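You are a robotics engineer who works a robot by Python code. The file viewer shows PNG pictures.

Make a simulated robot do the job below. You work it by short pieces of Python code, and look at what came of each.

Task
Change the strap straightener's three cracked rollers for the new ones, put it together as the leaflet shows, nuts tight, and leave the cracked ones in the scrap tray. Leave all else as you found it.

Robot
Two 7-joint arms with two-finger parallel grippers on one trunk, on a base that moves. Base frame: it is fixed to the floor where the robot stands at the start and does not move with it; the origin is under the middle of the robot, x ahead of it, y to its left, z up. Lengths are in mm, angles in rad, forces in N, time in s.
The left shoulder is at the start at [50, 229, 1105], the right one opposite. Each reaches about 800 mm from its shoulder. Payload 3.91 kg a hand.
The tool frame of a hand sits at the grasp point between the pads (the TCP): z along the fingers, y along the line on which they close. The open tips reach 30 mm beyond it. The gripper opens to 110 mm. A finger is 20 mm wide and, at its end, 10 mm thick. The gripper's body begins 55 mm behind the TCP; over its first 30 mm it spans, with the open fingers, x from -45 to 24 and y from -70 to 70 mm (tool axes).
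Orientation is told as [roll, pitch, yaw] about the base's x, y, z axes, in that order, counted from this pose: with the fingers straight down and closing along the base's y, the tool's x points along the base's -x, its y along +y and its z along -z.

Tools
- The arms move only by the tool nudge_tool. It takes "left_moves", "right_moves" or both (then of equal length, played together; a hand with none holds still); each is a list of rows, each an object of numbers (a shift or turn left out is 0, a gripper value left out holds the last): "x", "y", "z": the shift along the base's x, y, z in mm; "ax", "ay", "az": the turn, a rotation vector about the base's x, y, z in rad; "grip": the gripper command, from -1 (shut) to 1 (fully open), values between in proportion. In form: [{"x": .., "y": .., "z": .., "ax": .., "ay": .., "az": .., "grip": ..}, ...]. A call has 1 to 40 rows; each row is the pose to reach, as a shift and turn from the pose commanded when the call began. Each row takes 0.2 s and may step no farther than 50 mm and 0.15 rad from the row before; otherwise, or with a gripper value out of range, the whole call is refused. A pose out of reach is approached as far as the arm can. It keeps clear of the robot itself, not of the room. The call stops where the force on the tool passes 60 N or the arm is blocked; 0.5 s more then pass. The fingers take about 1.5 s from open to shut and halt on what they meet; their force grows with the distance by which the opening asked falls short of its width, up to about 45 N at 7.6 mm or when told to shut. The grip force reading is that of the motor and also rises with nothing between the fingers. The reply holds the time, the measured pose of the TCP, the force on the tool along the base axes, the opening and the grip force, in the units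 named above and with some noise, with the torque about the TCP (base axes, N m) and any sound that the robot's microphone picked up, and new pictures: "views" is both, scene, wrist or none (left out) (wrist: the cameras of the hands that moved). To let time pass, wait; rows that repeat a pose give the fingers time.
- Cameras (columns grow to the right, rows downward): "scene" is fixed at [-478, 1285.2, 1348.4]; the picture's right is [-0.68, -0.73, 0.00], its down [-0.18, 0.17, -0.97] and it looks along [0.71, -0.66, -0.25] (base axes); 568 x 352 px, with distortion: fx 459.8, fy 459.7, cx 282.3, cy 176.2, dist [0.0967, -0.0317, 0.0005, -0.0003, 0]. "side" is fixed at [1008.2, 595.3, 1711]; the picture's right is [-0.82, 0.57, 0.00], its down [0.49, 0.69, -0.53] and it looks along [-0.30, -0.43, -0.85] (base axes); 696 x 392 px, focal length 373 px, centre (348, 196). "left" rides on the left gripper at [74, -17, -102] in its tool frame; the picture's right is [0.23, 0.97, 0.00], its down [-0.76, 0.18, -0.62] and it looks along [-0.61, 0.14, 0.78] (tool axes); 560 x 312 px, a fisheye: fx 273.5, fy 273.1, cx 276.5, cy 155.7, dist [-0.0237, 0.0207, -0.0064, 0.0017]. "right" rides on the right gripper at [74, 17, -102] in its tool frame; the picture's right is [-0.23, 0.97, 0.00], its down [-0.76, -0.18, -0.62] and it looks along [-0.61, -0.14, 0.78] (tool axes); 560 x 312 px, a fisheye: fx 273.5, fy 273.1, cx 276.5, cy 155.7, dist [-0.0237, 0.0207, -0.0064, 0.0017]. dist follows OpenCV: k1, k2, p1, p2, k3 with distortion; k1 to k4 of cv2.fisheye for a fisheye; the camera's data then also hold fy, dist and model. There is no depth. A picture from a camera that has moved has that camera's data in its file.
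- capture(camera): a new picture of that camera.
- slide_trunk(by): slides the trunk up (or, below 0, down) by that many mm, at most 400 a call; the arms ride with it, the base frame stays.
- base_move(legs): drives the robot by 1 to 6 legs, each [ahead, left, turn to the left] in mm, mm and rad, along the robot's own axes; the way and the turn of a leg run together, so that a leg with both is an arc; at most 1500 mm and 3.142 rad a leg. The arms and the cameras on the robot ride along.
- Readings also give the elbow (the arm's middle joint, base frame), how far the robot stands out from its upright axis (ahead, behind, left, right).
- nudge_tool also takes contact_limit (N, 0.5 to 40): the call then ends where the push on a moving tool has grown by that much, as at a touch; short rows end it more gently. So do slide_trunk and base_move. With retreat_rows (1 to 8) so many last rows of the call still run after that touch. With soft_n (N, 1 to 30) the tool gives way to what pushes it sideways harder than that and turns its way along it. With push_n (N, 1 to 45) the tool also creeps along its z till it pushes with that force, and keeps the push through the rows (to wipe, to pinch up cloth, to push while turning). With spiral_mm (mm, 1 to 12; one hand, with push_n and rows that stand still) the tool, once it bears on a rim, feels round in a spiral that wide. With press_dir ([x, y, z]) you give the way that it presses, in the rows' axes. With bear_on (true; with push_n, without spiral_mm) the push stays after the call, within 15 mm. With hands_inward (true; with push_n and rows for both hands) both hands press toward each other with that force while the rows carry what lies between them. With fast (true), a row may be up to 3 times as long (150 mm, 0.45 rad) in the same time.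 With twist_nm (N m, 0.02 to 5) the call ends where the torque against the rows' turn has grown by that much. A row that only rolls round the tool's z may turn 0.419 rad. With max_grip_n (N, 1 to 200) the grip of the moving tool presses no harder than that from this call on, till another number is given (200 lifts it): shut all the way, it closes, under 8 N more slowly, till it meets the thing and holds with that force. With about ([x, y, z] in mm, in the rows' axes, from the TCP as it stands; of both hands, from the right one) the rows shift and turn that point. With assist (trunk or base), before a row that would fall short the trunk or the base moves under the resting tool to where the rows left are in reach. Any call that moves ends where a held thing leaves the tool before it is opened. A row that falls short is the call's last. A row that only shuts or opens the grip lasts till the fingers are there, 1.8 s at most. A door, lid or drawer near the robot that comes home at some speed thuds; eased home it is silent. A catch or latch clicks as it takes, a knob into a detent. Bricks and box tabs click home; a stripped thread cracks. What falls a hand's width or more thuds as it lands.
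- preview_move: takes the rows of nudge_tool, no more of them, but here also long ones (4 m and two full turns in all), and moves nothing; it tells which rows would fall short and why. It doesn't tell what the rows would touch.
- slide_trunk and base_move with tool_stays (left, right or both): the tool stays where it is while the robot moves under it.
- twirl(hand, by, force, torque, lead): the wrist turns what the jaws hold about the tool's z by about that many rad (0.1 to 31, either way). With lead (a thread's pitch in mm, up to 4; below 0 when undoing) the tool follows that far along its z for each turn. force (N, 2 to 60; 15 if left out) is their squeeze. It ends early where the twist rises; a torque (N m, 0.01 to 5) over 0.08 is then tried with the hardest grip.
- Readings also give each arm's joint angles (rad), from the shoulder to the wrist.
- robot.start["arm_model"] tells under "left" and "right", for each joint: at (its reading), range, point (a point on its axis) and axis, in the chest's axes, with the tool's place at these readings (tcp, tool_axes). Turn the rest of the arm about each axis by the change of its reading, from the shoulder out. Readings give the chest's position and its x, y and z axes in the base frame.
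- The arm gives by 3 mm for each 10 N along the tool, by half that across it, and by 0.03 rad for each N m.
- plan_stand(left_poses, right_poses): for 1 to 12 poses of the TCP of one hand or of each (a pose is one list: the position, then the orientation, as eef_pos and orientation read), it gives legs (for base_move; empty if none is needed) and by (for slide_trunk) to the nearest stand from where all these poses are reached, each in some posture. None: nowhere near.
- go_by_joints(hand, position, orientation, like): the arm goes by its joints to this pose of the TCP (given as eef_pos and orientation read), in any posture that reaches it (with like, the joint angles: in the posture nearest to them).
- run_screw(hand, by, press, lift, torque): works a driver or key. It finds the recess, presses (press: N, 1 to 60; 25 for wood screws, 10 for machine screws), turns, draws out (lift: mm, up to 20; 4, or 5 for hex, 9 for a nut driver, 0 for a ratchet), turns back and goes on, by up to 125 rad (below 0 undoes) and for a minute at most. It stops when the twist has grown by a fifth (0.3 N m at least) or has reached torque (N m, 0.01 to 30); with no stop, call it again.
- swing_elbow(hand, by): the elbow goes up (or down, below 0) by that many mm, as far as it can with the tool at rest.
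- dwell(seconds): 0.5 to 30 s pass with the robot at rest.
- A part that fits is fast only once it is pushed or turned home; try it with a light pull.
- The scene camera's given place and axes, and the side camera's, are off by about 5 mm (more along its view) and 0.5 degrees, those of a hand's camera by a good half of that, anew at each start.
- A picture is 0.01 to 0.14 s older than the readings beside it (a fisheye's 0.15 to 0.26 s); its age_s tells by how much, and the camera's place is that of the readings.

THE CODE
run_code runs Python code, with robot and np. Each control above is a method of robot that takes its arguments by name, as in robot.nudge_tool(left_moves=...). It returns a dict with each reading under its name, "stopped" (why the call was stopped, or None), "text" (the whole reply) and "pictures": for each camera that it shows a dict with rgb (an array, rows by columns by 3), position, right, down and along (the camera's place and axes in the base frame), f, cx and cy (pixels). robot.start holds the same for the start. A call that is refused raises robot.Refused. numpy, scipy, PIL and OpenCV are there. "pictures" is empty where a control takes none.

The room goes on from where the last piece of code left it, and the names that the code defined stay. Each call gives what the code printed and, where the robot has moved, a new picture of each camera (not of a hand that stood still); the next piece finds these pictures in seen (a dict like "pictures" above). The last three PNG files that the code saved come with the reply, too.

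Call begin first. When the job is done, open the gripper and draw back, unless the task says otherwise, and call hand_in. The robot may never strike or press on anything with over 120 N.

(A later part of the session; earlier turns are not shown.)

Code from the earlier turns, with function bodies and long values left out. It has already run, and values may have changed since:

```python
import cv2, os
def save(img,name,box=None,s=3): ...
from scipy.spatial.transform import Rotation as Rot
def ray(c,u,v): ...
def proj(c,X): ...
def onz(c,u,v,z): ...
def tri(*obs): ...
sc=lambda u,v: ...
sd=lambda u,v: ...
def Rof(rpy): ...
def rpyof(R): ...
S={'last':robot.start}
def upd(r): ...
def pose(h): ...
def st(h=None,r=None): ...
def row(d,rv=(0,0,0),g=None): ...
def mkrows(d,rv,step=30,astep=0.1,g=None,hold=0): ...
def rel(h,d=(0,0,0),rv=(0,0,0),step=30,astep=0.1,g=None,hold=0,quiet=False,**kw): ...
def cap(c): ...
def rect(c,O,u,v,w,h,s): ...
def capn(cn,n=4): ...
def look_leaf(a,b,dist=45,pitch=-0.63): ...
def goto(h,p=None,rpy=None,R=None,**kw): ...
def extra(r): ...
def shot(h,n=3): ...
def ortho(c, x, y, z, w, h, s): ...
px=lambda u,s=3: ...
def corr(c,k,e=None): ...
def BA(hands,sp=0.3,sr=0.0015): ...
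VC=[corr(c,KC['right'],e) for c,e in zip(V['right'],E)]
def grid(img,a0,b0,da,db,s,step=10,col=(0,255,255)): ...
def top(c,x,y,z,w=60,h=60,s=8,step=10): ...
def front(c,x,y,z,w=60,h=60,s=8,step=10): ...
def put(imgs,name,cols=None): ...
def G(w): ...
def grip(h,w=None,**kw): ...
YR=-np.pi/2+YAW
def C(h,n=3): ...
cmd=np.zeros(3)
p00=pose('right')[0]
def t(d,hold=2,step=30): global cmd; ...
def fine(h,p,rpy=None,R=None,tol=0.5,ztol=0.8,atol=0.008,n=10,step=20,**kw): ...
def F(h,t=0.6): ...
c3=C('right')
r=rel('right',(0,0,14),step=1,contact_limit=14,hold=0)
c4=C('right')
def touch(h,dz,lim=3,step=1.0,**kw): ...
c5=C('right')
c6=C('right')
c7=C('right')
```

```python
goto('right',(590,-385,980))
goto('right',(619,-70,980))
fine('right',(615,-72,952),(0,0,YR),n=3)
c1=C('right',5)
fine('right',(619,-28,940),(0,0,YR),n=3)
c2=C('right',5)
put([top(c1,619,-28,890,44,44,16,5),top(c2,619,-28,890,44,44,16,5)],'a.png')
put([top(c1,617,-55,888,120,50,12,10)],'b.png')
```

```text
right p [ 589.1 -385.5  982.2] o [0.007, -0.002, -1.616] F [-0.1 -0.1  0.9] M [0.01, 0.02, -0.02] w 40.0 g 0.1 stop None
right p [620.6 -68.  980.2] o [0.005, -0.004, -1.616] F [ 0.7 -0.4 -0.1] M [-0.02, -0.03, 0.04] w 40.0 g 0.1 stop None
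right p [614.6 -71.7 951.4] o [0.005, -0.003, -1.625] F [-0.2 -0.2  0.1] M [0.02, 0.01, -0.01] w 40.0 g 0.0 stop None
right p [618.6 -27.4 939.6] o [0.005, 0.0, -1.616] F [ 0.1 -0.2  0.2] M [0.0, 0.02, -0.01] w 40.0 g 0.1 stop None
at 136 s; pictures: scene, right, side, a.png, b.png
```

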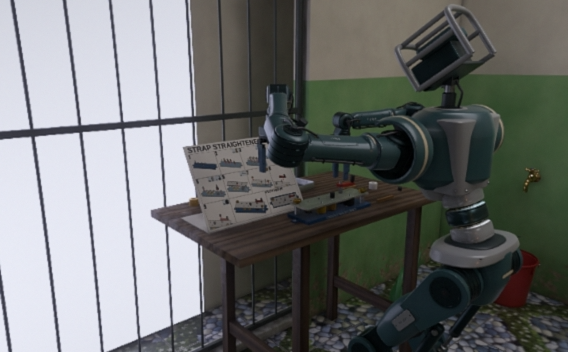

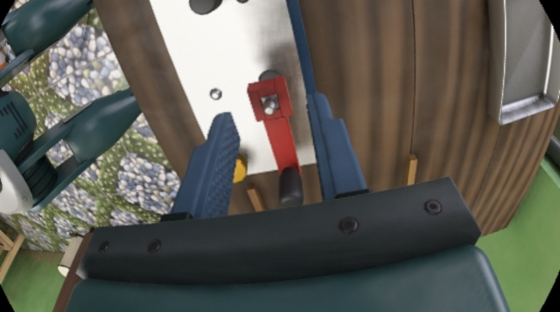

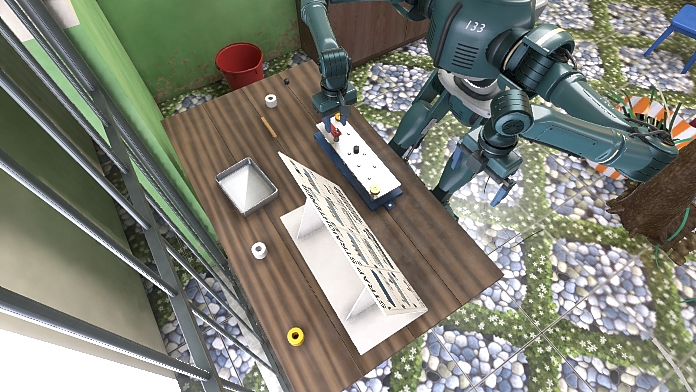

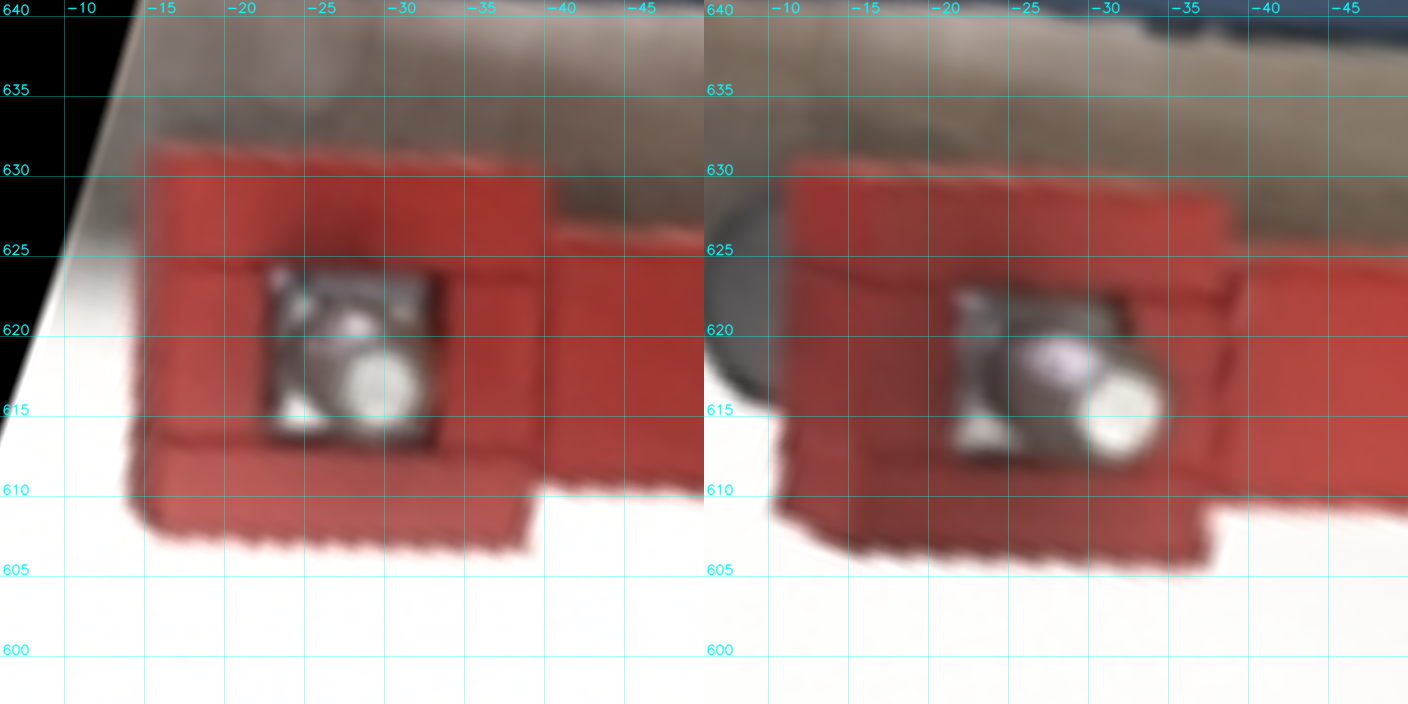

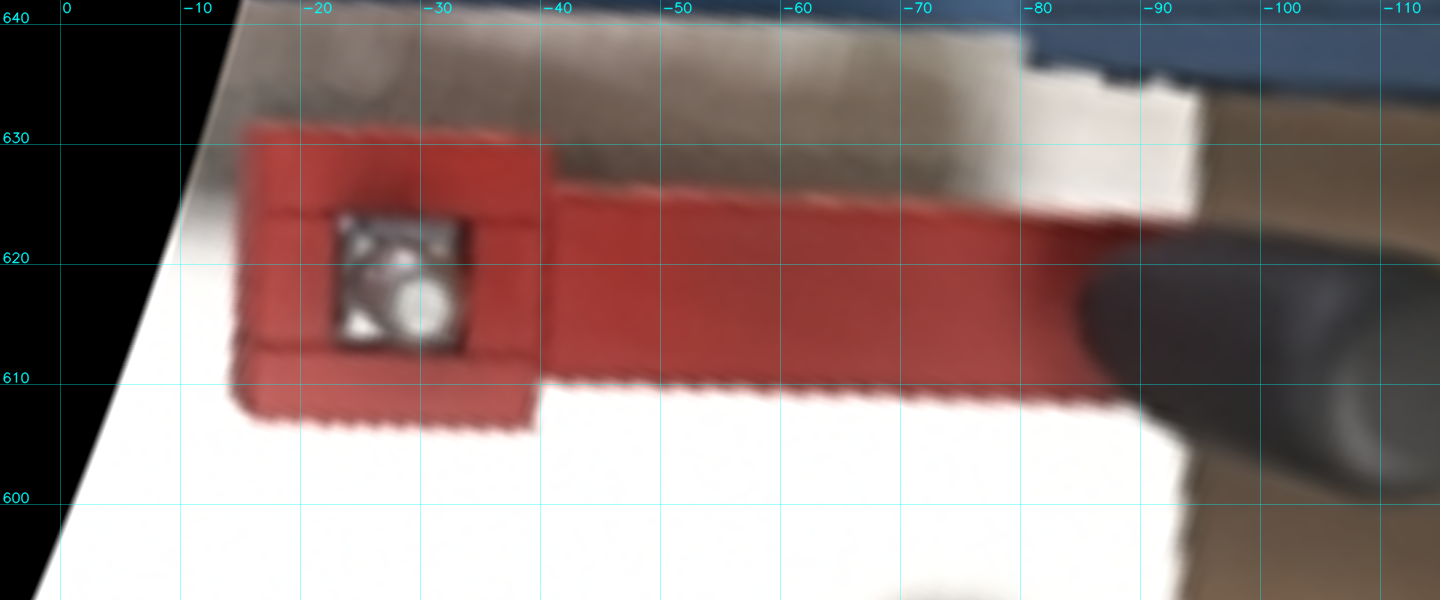

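```python
Rt=Rot.from_rotvec([0.055,0,0]).as_matrix()@Rof((0,0,YR))
tip=np.array([618.5,-28.0,880.0]); p=tip-Rt@np.array([0,0,30.])
fine('right',p+[0,0,20],R=Rt,n=3)
fine('right',p,R=Rt,contact_limit=6)
grip('right',None,max_grip_n=40); F('right')
r=rel('right',(0,0,1),rv=(-0.055,0,0),astep=0.015,about=[0,1.5,-26],hold=1); F('right')
c1=C('right')
r=rel('right',(0,0,30),step=1,contact_limit=7); print(extra(r)); F('right')
c2=C('right')
def crops(cs,name='a.png',box=(150,0,420,220),s=None):
    s=s or min(4,1600/len(cs)/(box[2]-box[0]))
    put([cv2.resize(np.ascontiguousarray(c['rgb'][box[1]:box[3],box[0]:box[2]]),None,fx=s,fy=s,interpolation=cv2.INTER_CUBIC) for c in cs],name)
crops([c1,c2])
```

```text
right p [617.3 -30.7 927.4] o [-0.004, 0.059, -1.614] F [ 0.9  0.2 -0.2] M [0.01, 0.02, 0.06] w 40.0 g 0.1 stop None
OFF 3.0 right joints allow a turn about the tool's z of: [3.316, -2.618]
right p [618.3 -30.1 910.2] o [-0.005, 0.058, -1.618] F [0.  0.1 0.4] M [0.01, 0.0, -0.06] w 40.0 g 0.1 stop None
right p [618.1 -29.9 910.1] o [-0.002, 0.053, -1.615] F [0.7 0.3 0.4] M [0.0, 0.0, -0.02] w 22.7 g 40.5 stop None
right mean F [0.03 0.23 0.06] M [-0.01, 0.03, 0.01] p [618.1, -29.9, 910.1]
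right p [619.4 -27.7 910.8] o [-0.001, -0.003, -1.614] F [-0.5  0.2 -0.1] M [-0.05, 0.05, 0.04] w 22.7 g 40.2 stop None
right mean F [-0.17  0.11 -0.05] M [0.03, 0.04, 0.01] p [619.1, -27.5, 910.8]
right p [618.2 -28.  940.6] o [0.001, -0.003, -1.614] F [-0.2  0.  -0.3] M [0.05, -0.01, -0.03] w 22.7 g 40.1 stop None
right joints allow a turn about the tool's z of: [3.316, -2.618]
right mean F [-0.23  0.11 -0.23] M [0.03, -0.02, -0.01] p [618.2, -28.0, 940.5]
at 153 s; pictures: scene, right, side, a.png
```

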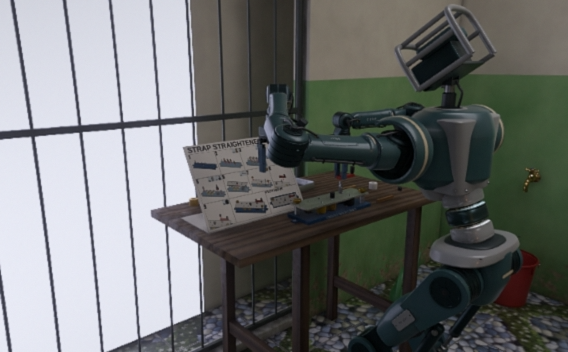

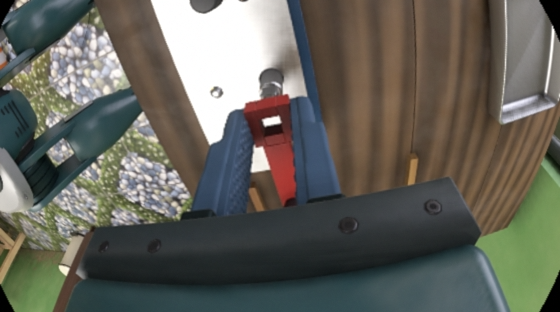

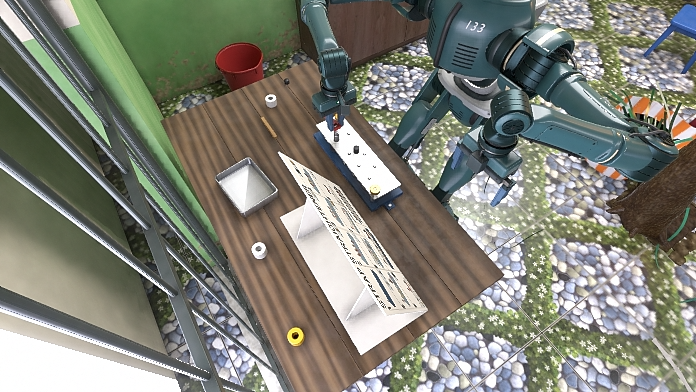

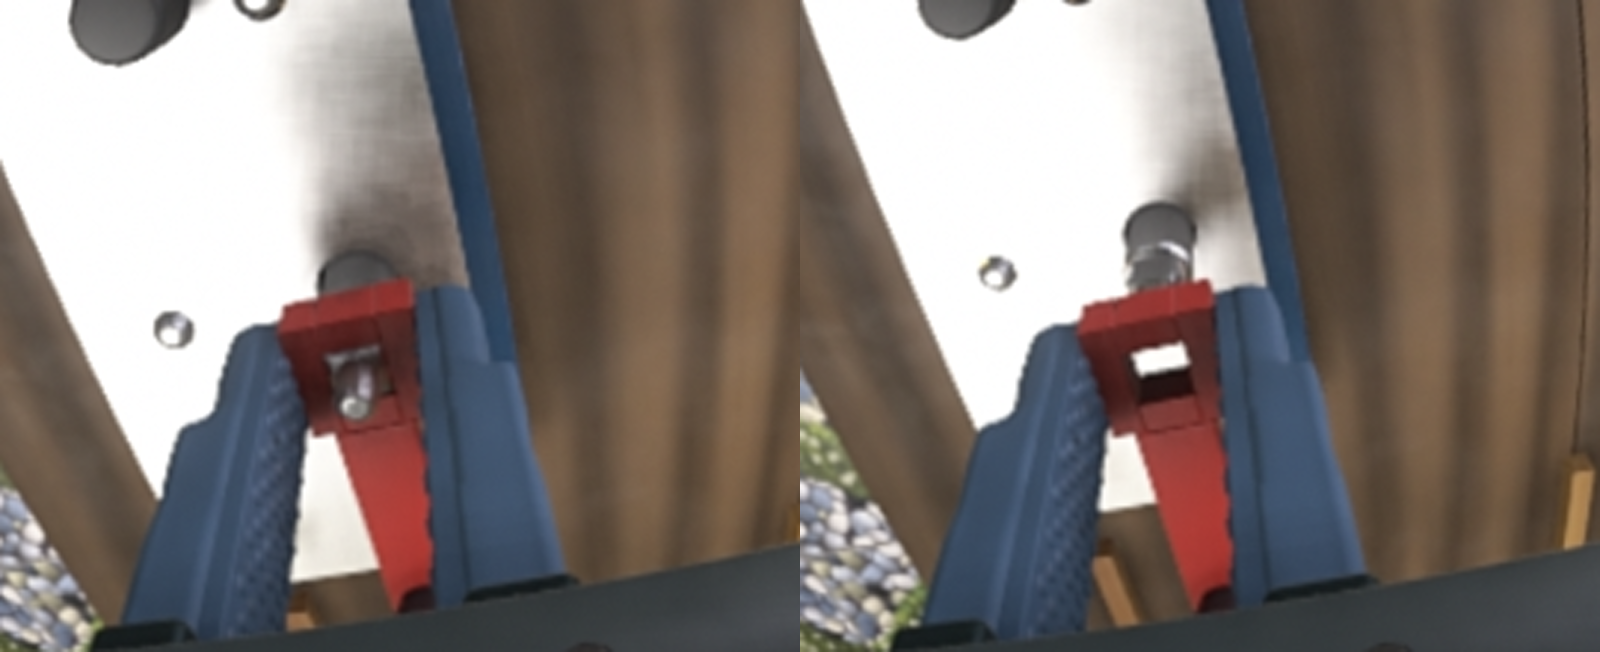

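```python
CRANKREF=(c1,c2)
rel('right',(0,0,30),step=10)
goto('right',(518,-325,970))
fine('right',(518,-325,848),(0,0,YR),n=3)
touch('right',22,2.5); F('right')
CRANKPARK=pose('right')
c1=C('right')
grip('right',42)
c2=C('right')
rel('right',(0,0,90),step=15)
c3=C('right')
crops([c1,c2,c3])
```

```text
right p [618.6 -27.2 971.8] o [-0.001, -0.003, -1.614] F [ 0.4  0.5 -0.4] M [-0.01, -0.02, -0.01] w 22.7 g 40.0 stop None
right p [ 519.  -325.   967.4] o [0.001, -0.001, -1.613] F [-1.1 -0.2 -0.5] M [-0.02, 0.0, 0.02] w 22.7 g 39.8 stop None
right p [ 518.5 -324.9  848.4] o [0.002, -0.003, -1.625] F [0.6 0.  0.4] M [0.01, 0.02, -0.04] w 22.7 g 40.3 stop None
right p [ 517.1 -324.   833. ] o [0.0, -0.003, -1.625] F [0.  0.6 1.3] M [-0.05, 0.06, -0.04] w 22.7 g 39.7 stop stopped in row 18 (right hand): the force on the tool changed by as much as was asked; the commanded pose now lies on the row's line, as far along as the tool got
right mean F [0.17 0.09 0.14] M [-0.01, 0.03, 0.0] p [517.2, -324.1, 833.0]
right p [ 517.2 -324.1  833. ] o [0.0, -0.003, -1.625] F [ 0.1 -0.6  0.2] M [-0.01, 0.01, -0.02] w 41.5 g 0.0 stop None
right p [ 517.7 -324.   923.3] o [0.002, -0.003, -1.625] F [ 0.3 -0.4  0.7] M [0.0, -0.01, -0.01] w 41.5 g 0.1 stop None
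at 168 s; pictures: scene, right, side, a.png
```

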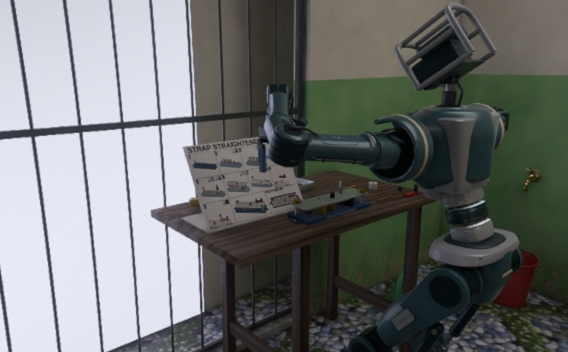

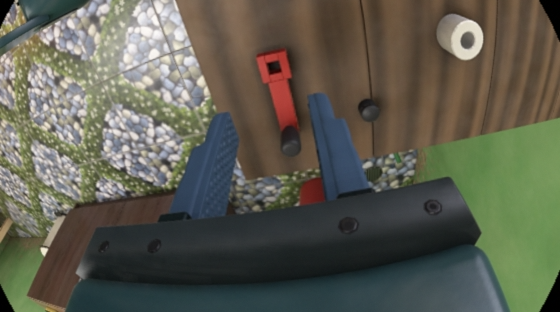

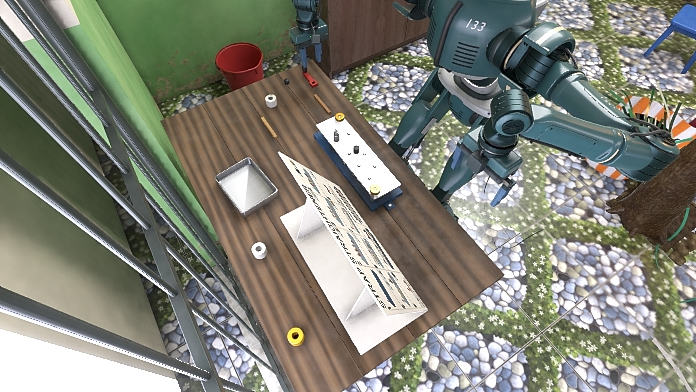

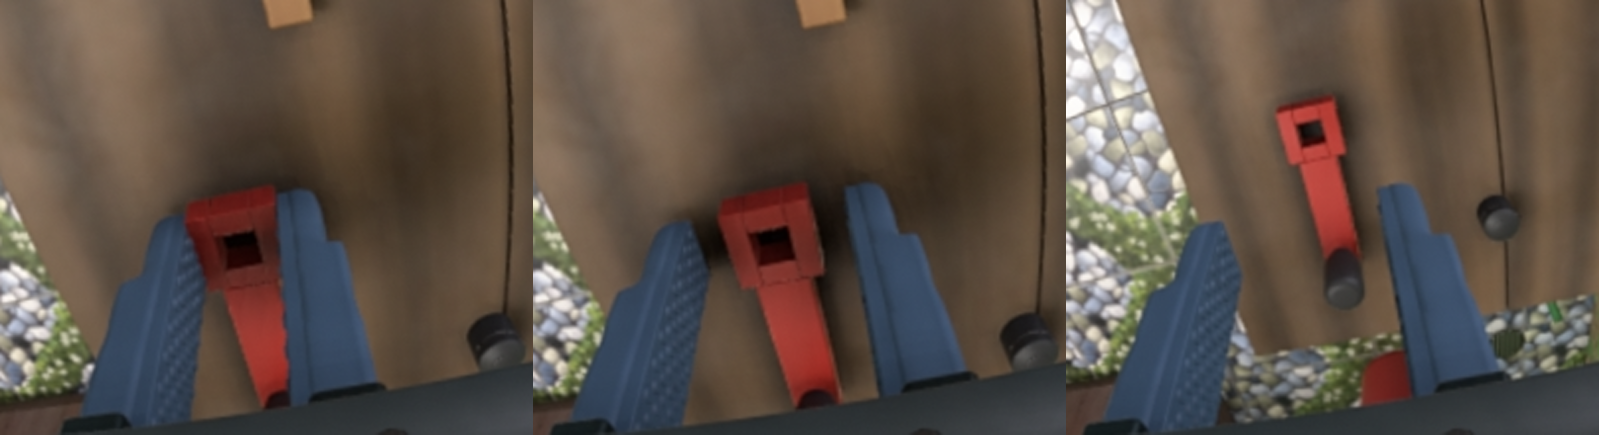

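```python
goto('right',(530,-250,960),g=G(50))
goto('right',(563,-91,950))
fine('right',(563.4,-90.6,915),(0,0,YR),n=3)
c1=C('right',4)
goto('right',(563.4,-90.6,915),(0,0,-3.1))
goto('right',(563.4,-90.6,915),(0,0,YR-np.pi))
fine('right',(563.4,-90.6,915),(0,0,YR-np.pi),n=3)
c2=C('right',4); print(extra(S['last']))
put([top(c,563.4,-90.6,868,44,44,16,5) for c in (c1,c2)],'a.png')
put([front(VC[7],563.4,-90.6,858,60,50,14,5)],'b.png')
```

```text
right p [ 528.8 -250.5  961.5] o [-0.001, -0.005, -1.626] F [ 0.  -0.2  0.8] M [-0.01, 0.0, -0.01] w 49.6 g 0.0 stop None
right p [563.6 -90.1 946.5] o [-0.003, -0.005, -1.626] F [0.3 0.7 0. ] M [0.01, -0.03, 0.03] w 49.6 g 0.1 stop None
right p [563.7 -90.5 915.7] o [0.004, 0.001, -1.617] F [0.7 0.7 0.2] M [-0.02, -0.02, 0.0] w 49.6 g 0.1 stop None
right p [564.3 -90.6 916.5] o [-0.002, -0.002, -3.102] F [ 0.1  0.4 -0.3] M [0.02, -0.01, 0.0] w 49.6 g 0.1 stop None
right p [563.4 -91.2 915.4] o [-0.003, -0.001, 1.521] F [ 0.2 -0.6  0. ] M [0.02, 0.0, -0.01] w 49.6 g 0.0 stop None
right p [563.9 -90.6 914.7] o [-0.003, -0.001, 1.523] F [-0.4 -0.8 -0.4] M [-0.02, 0.0, 0.0] w 49.6 g 0.0 stop None
right joints allow a turn about the tool's z of: [0.0, -5.76]
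at 180 s; pictures: scene, right, side, a.png, b.png
```

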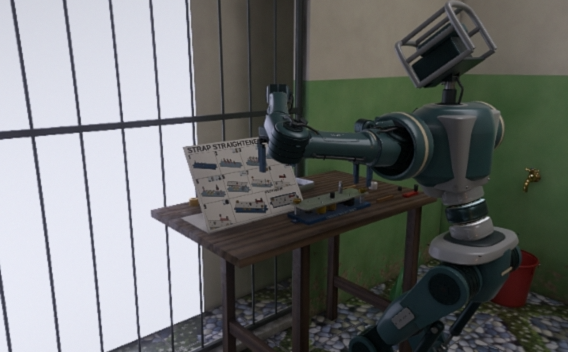

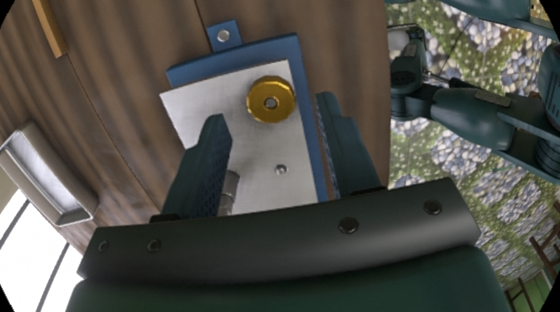

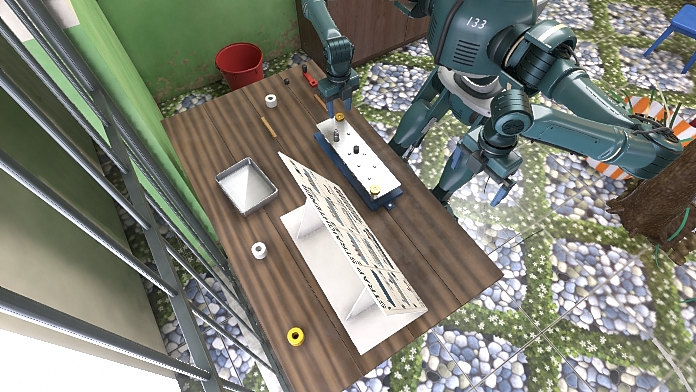

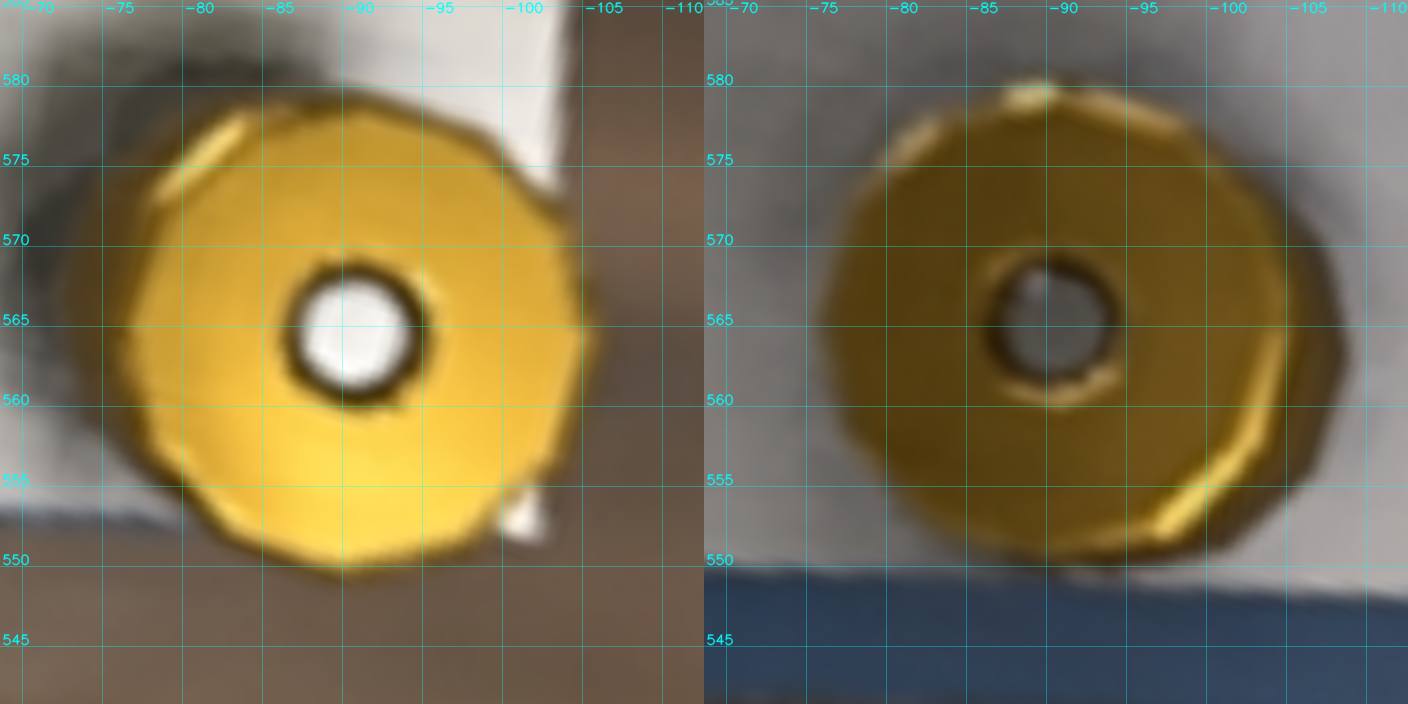

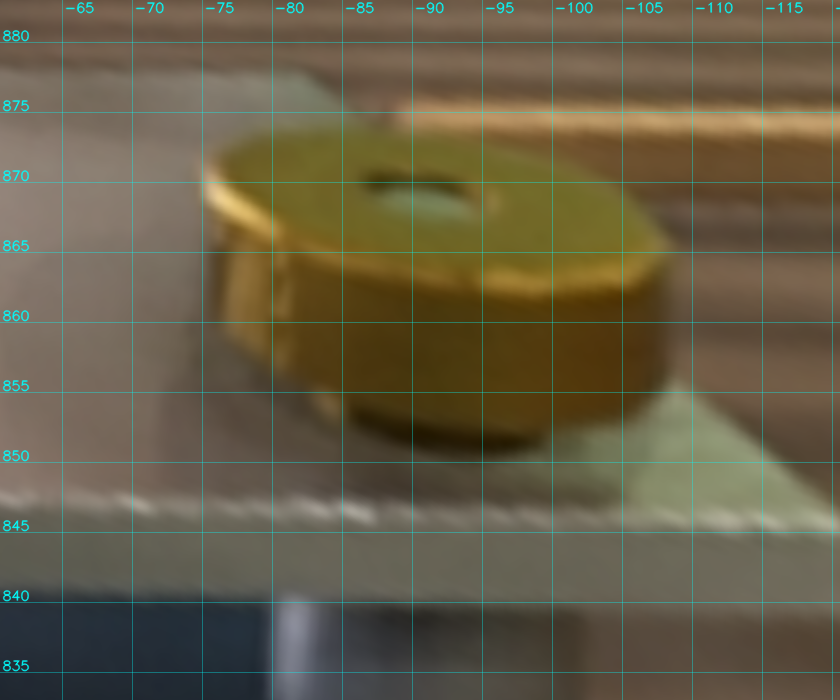

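```python
NR=np.array([564.7,-90.5])
fine('right',(*NR,900),(0,0,1.785),n=3)
fine('right',(*NR,888.5),(0,0,1.785),contact_limit=6)
grip('right',None,max_grip_n=200); F('right')
c1=C('right')
r=rel('right',rv=(0,0,0.5),astep=0.05,twist_nm=1.2); print(extra(r)); F('right')
c2=C('right')
crops([c1,c2])
```

```text
right p [564.6 -90.6 899.2] o [0.0, -0.001, 1.787] F [-0.2  0.2  0.1] M [0.01, 0.05, 0.0] w 49.6 g 0.0 stop None
right p [564.8 -90.2 888.5] o [0.0, 0.001, 1.785] F [-0.1 -0.2  0.1] M [0.01, 0.02, 0.0] w 49.6 g 0.0 stop None
right p [563.3 -89.6 889.2] o [0.005, 0.003, 1.786] F [-3.4  0.5  0.6] M [-0.03, 0.04, -0.01] w 27.9 g 44.6 stop None
right mean F [-3.41 -0.87  0.78] M [0.02, 0.05, -0.02] p [563.3, -89.6, 889.3]
right p [562.8 -89.9 889.3] o [0.006, -0.001, 2.283] F [-6.3 -1.1  0.4] M [0.05, -0.1, -0.08] w 27.9 g 44.8 stop None
right joints allow a turn about the tool's z of: [0.873, -5.061]
right mean F [-6.88 -1.4   0.13] M [0.07, -0.06, -0.07] p [562.8, -89.9, 889.3]
at 187 s; pictures: scene, right, side, a.png
```

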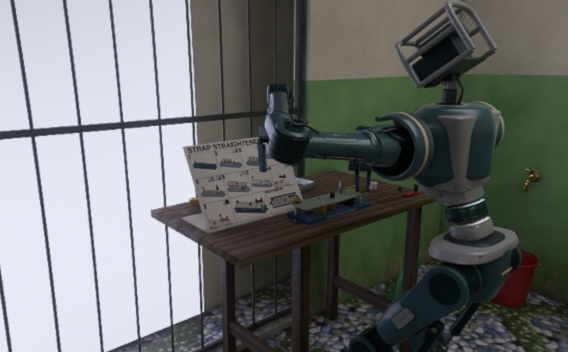

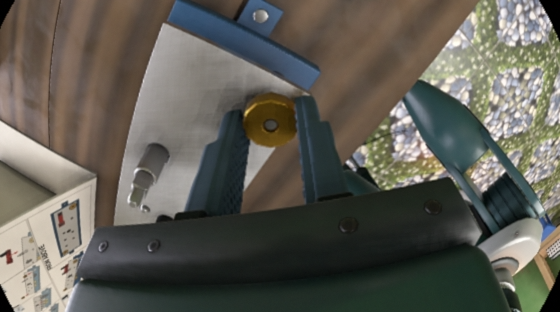

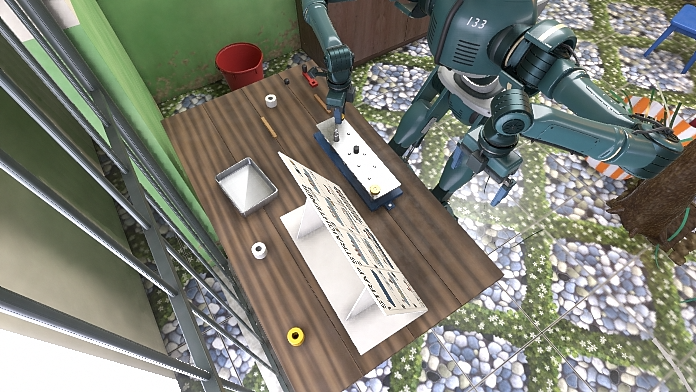

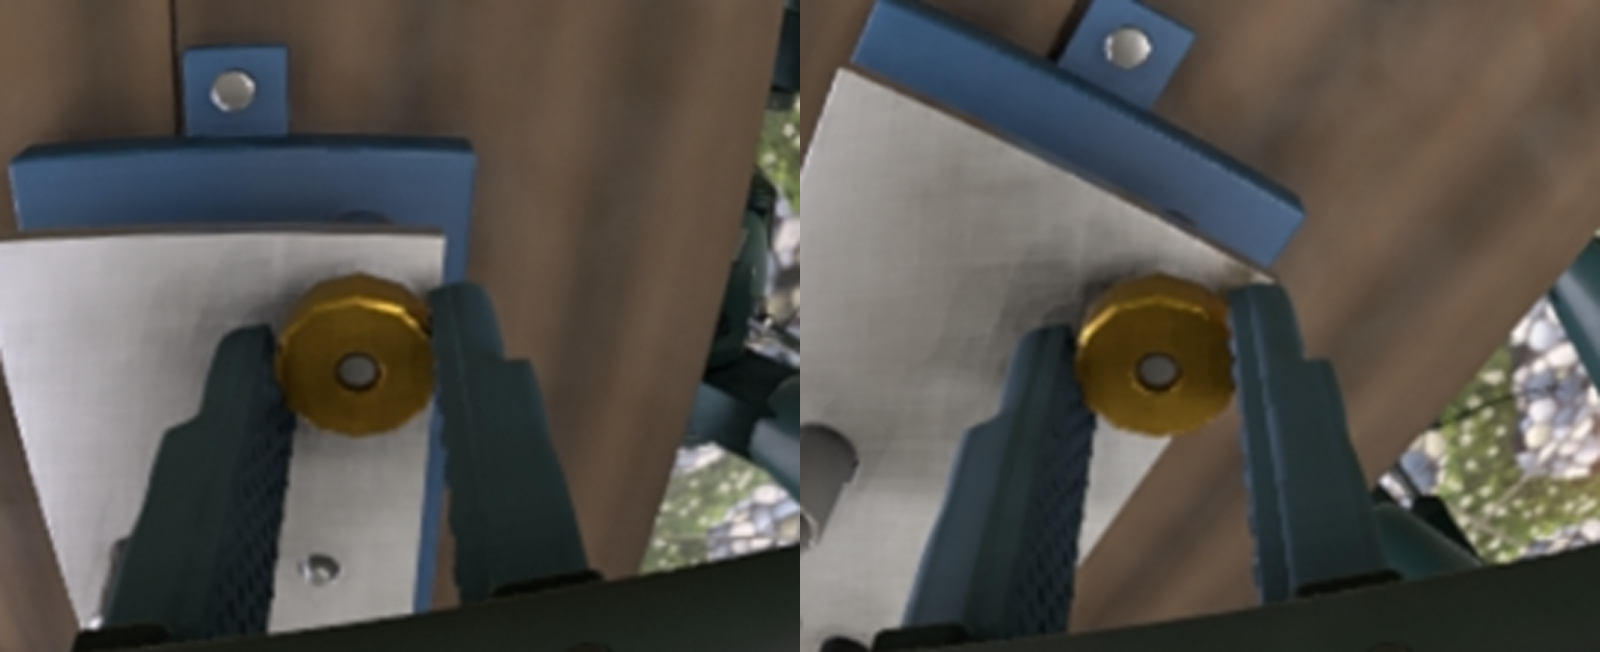

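```python
rel('right',(-1.5,-0.3,0),hold=1,quiet=True); F('right')
for i in range(4):
    r=rel('right',rv=(0,0,1.15),astep=0.15,twist_nm=0.8,quiet=True); f=F('right')
    d=np.clip(f*np.array([.15,.15,0]),-1.5,1.5)
    if np.linalg.norm(f[:2])>3: rel('right',d,hold=1,quiet=True); F('right')
print(extra(S['last']),S['last']['right_orientation'])
c3=C('right')
crops([c2,c3])
```

```text
right mean F [-3.6  -0.69 -0.05] M [0.04, -0.01, -0.03] p [562.8, -89.9, 889.3]
right mean F [-5.74 -2.68  0.49] M [0.0, 0.05, -0.03] p [562.6, -92.0, 887.9]
right mean F [-2.56 -1.73  0.16] M [-0.03, 0.09, 0.01] p [562.6, -92.0, 887.9]
right mean F [-0.58 -4.08  0.37] M [-0.02, -0.01, -0.03] p [563.3, -92.6, 888.6]
right mean F [ 2.29 -3.53 -0.17] M [0.01, 0.1, 0.01] p [563.3, -92.6, 888.6]
right mean F [ 5.64 -1.26 -0.18] M [-0.07, 0.0, 0.01] p [565.2, -91.7, 889.1]
right mean F [ 3.07  0.14 -0.2 ] M [-0.09, 0.0, -0.02] p [565.2, -91.7, 889.1]
right mean F [2.35 2.48 0.12] M [0.04, 0.0, -0.03] p [563.9, -90.3, 890.7]
right mean F [ 2.71  2.29 -0.13] M [0.06, -0.03, 0.01] p [563.9, -90.3, 890.7]
 [0.005, -0.006, 0.607]
at 203 s; pictures: scene, right, side, a.png
```

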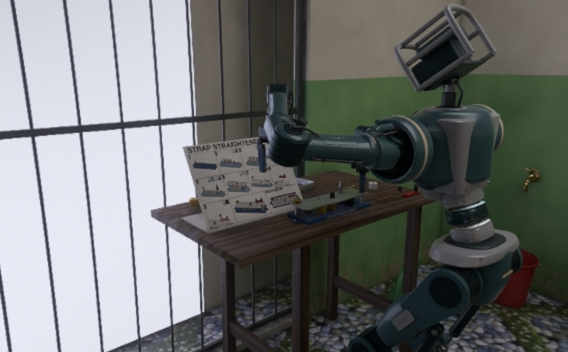

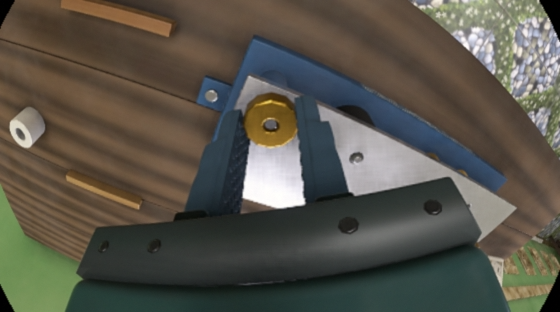

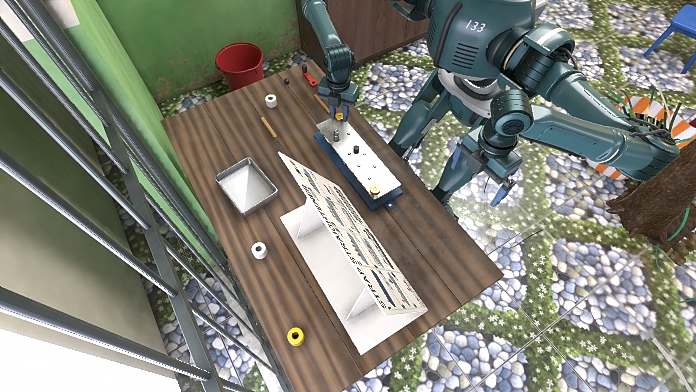

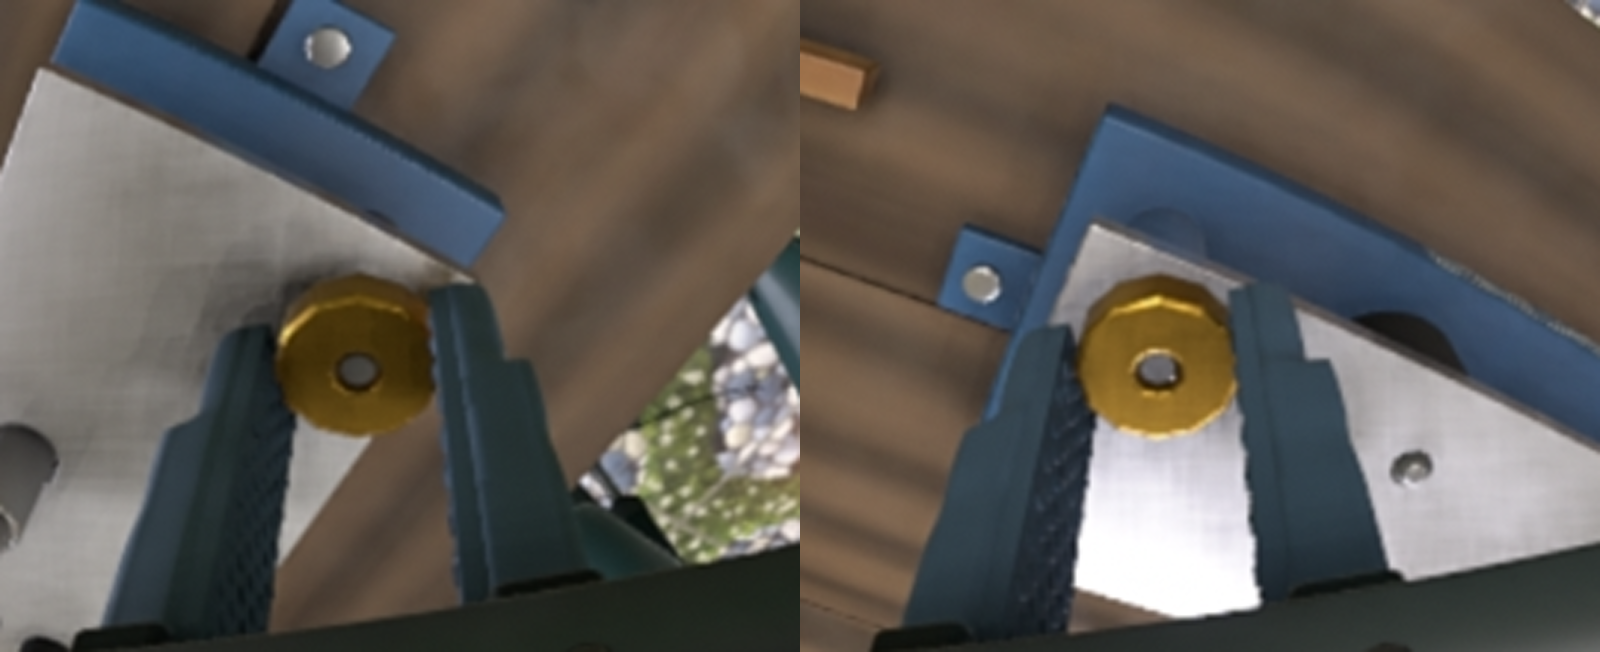

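```python
NR=np.array([563.7,-91.0])
grip('right',38)
rel('right',rv=(0,0,-2.094),astep=0.15,quiet=True)
fine('right',(*NR,889.5),(0,0,0.607-2.094))
c1=C('right')
r=upd(robot.twirl(hand='right',by=-15,force=15,lead=-1.25)); st('right'); print(extra(r),r['time'])
c2=C('right')
crops([c1,c2])
```

```text
right p [563.2 -91.7 890.5] o [0.005, -0.006, 0.607] F [-0.1 -0.1 -0.4] M [-0.03, 0.0, 0.01] w 37.9 g 0.1 stop None
right p [563.8 -91.1 889.7] o [0.002, -0.001, -1.488] F [-0.1 -0.7 -0.7] M [0.01, -0.01, -0.01] w 37.9 g 0.0 stop None
right p [563.9 -91.9 891.3] o [0.009, -0.006, 0.793] F [-0.6  0.3  0.1] M [-0.04, 0.02, -0.02] w 44.8 g 0.0 stop None
fingers rolled: -14.835 | strokes: 6 267.8
at 268 s; pictures: scene, right, side, a.png
```

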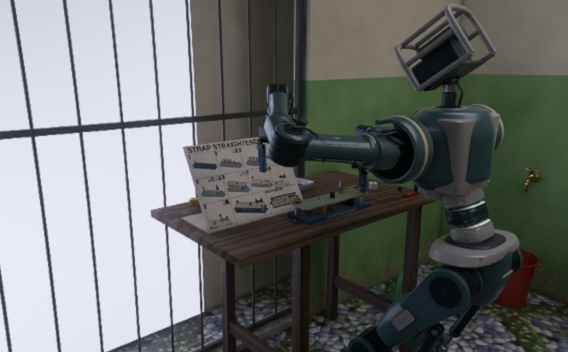

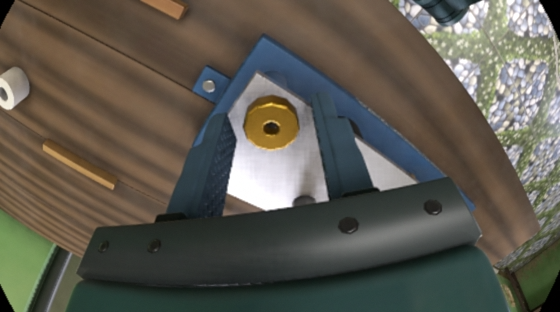

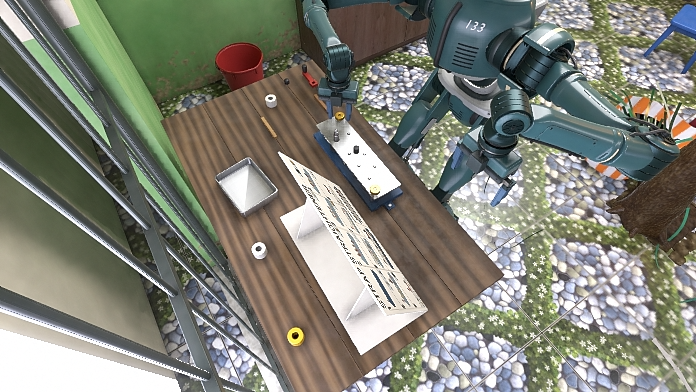

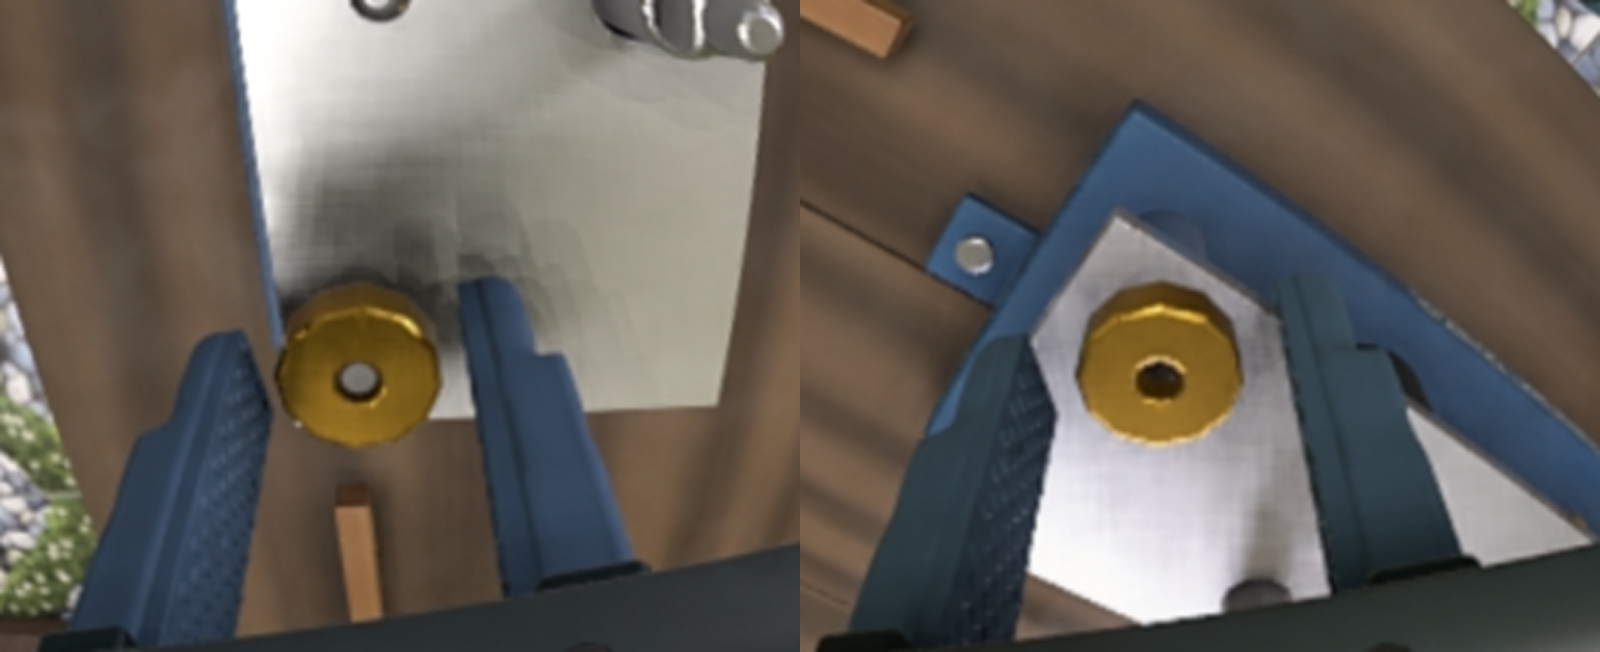

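```python
r=upd(robot.twirl(hand='right',by=-22,force=15,lead=-1.25)); st('right'); print(extra(r),r['time'])
c3=C('right')
crops([c2,c3])
```

```text
right p [563.9 -91.4 895.1] o [0.005, 0.016, -1.058] F [ 0.1  0.  -0.1] M [0.02, 0.02, 0.0] w 44.9 g 0.0 stop None
fingers rolled: -14.905 | strokes: 7 348.4
at 348 s; pictures: scene, right, side, a.png
```

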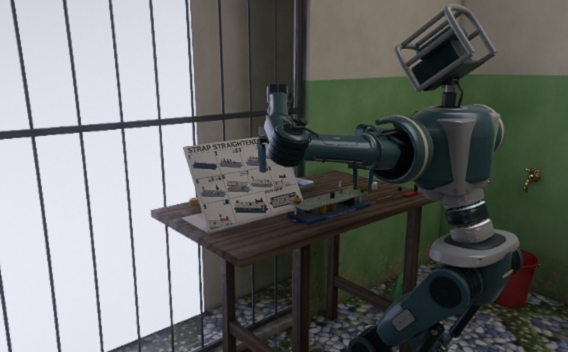

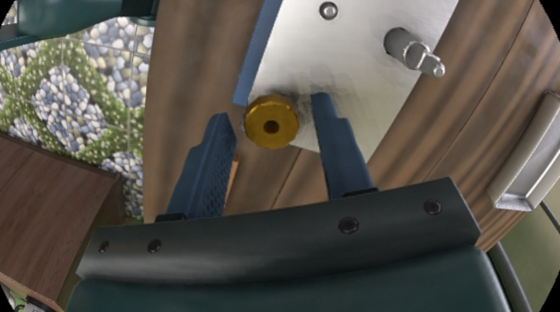

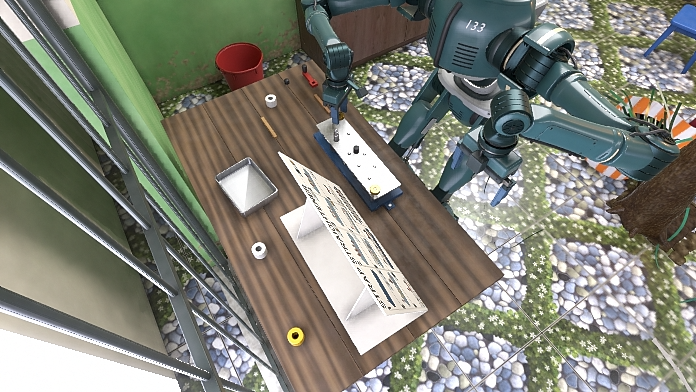

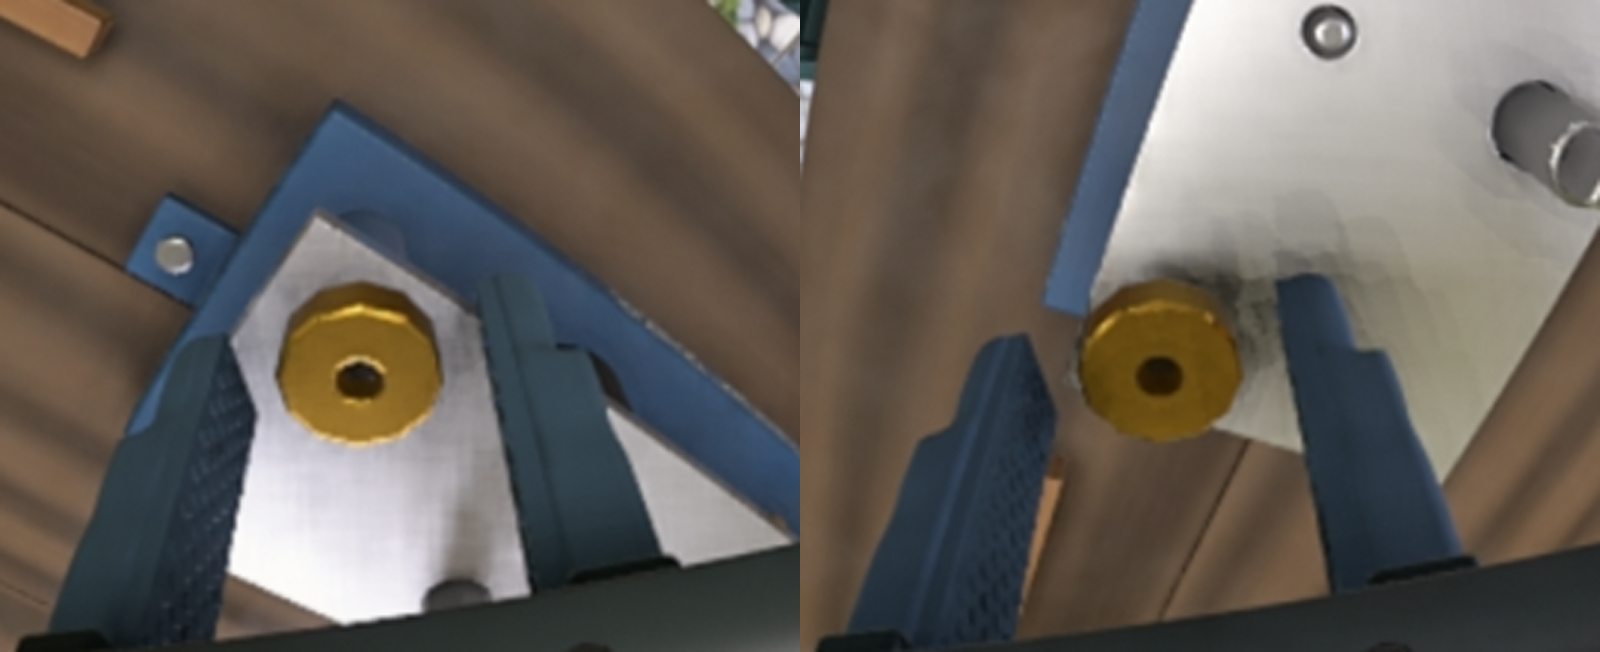

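```python
fine('right',(*NR,895.5),(0,0,-1.058),n=4)
r=upd(robot.twirl(hand='right',by=-15,force=15,lead=-1.25)); st('right'); print(r['text'])
c4=C('right')
crops([c3,c4])
```

```text
right p [562.6 -91.9 894.1] o [0.002, -0.003, -1.057] F [-0.7 -0.1 -0.3] M [0.0, -0.01, 0.01] w 44.9 g 0.0 stop None
OFF 2.0 right joints allow a turn about the tool's z of: [3.84, -2.094]
right p [562.8 -91.9 900.8] o [0.002, -0.008, 0.683] F [-1.3 -0.2  0.3] M [-0.01, 0.0, 0.01] w 28.3 g 26.7 stop it has come off its thread and is still held
time: 388.4
left_eef_pos: [521.0, 379.5, 1058.9]
left_orientation: [0.0, 0.001, -0.003]
left_ft_force: [0.3, 0.5, 0.2]
left_moment: [0.02, 0.02, 0.01]
left_gripper_width: 109.9
left_grasp_force: 0.0
left_joint angles: [1.998, 1.321, -1.595, 2.002, -1.304, 1.88, -2.423]
left_elbow: [296.5, 554.7, 1152.1]
right_eef_pos: [562.8, -91.9, 900.8]
right_orientation: [0.002, -0.008, 0.683]
right_ft_force: [-1.3, -0.2, 0.3]
right_moment: [-0.01, 0.0, 0.01]
right_gripper_width: 28.3
right_grasp_force: 26.7
right_joint angles: [1.342, 0.658, -1.382, 1.969, -1.724, 1.674, -2.541]
right_elbow: [456.9, -374.8, 1059.8]
trunk travel left (down, up): [-335.0, 168.0]
robot x, y, heading: [156.6, 27.5, 0.0]
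stands out: [459.0, 295.0, 587.0, 466.0]
chest position: [157.5, 29.5, 1115.2]
chest axes: [[1.0, -0.0014, 0.0], [0.0014, 1.0, 0.0], [0.0, 0.0, 1.0]]
fingers rolled: -4.904
strokes: 6
stopped: it has come off its thread and is still held
at 388 s; pictures: scene, right, side, a.png
```

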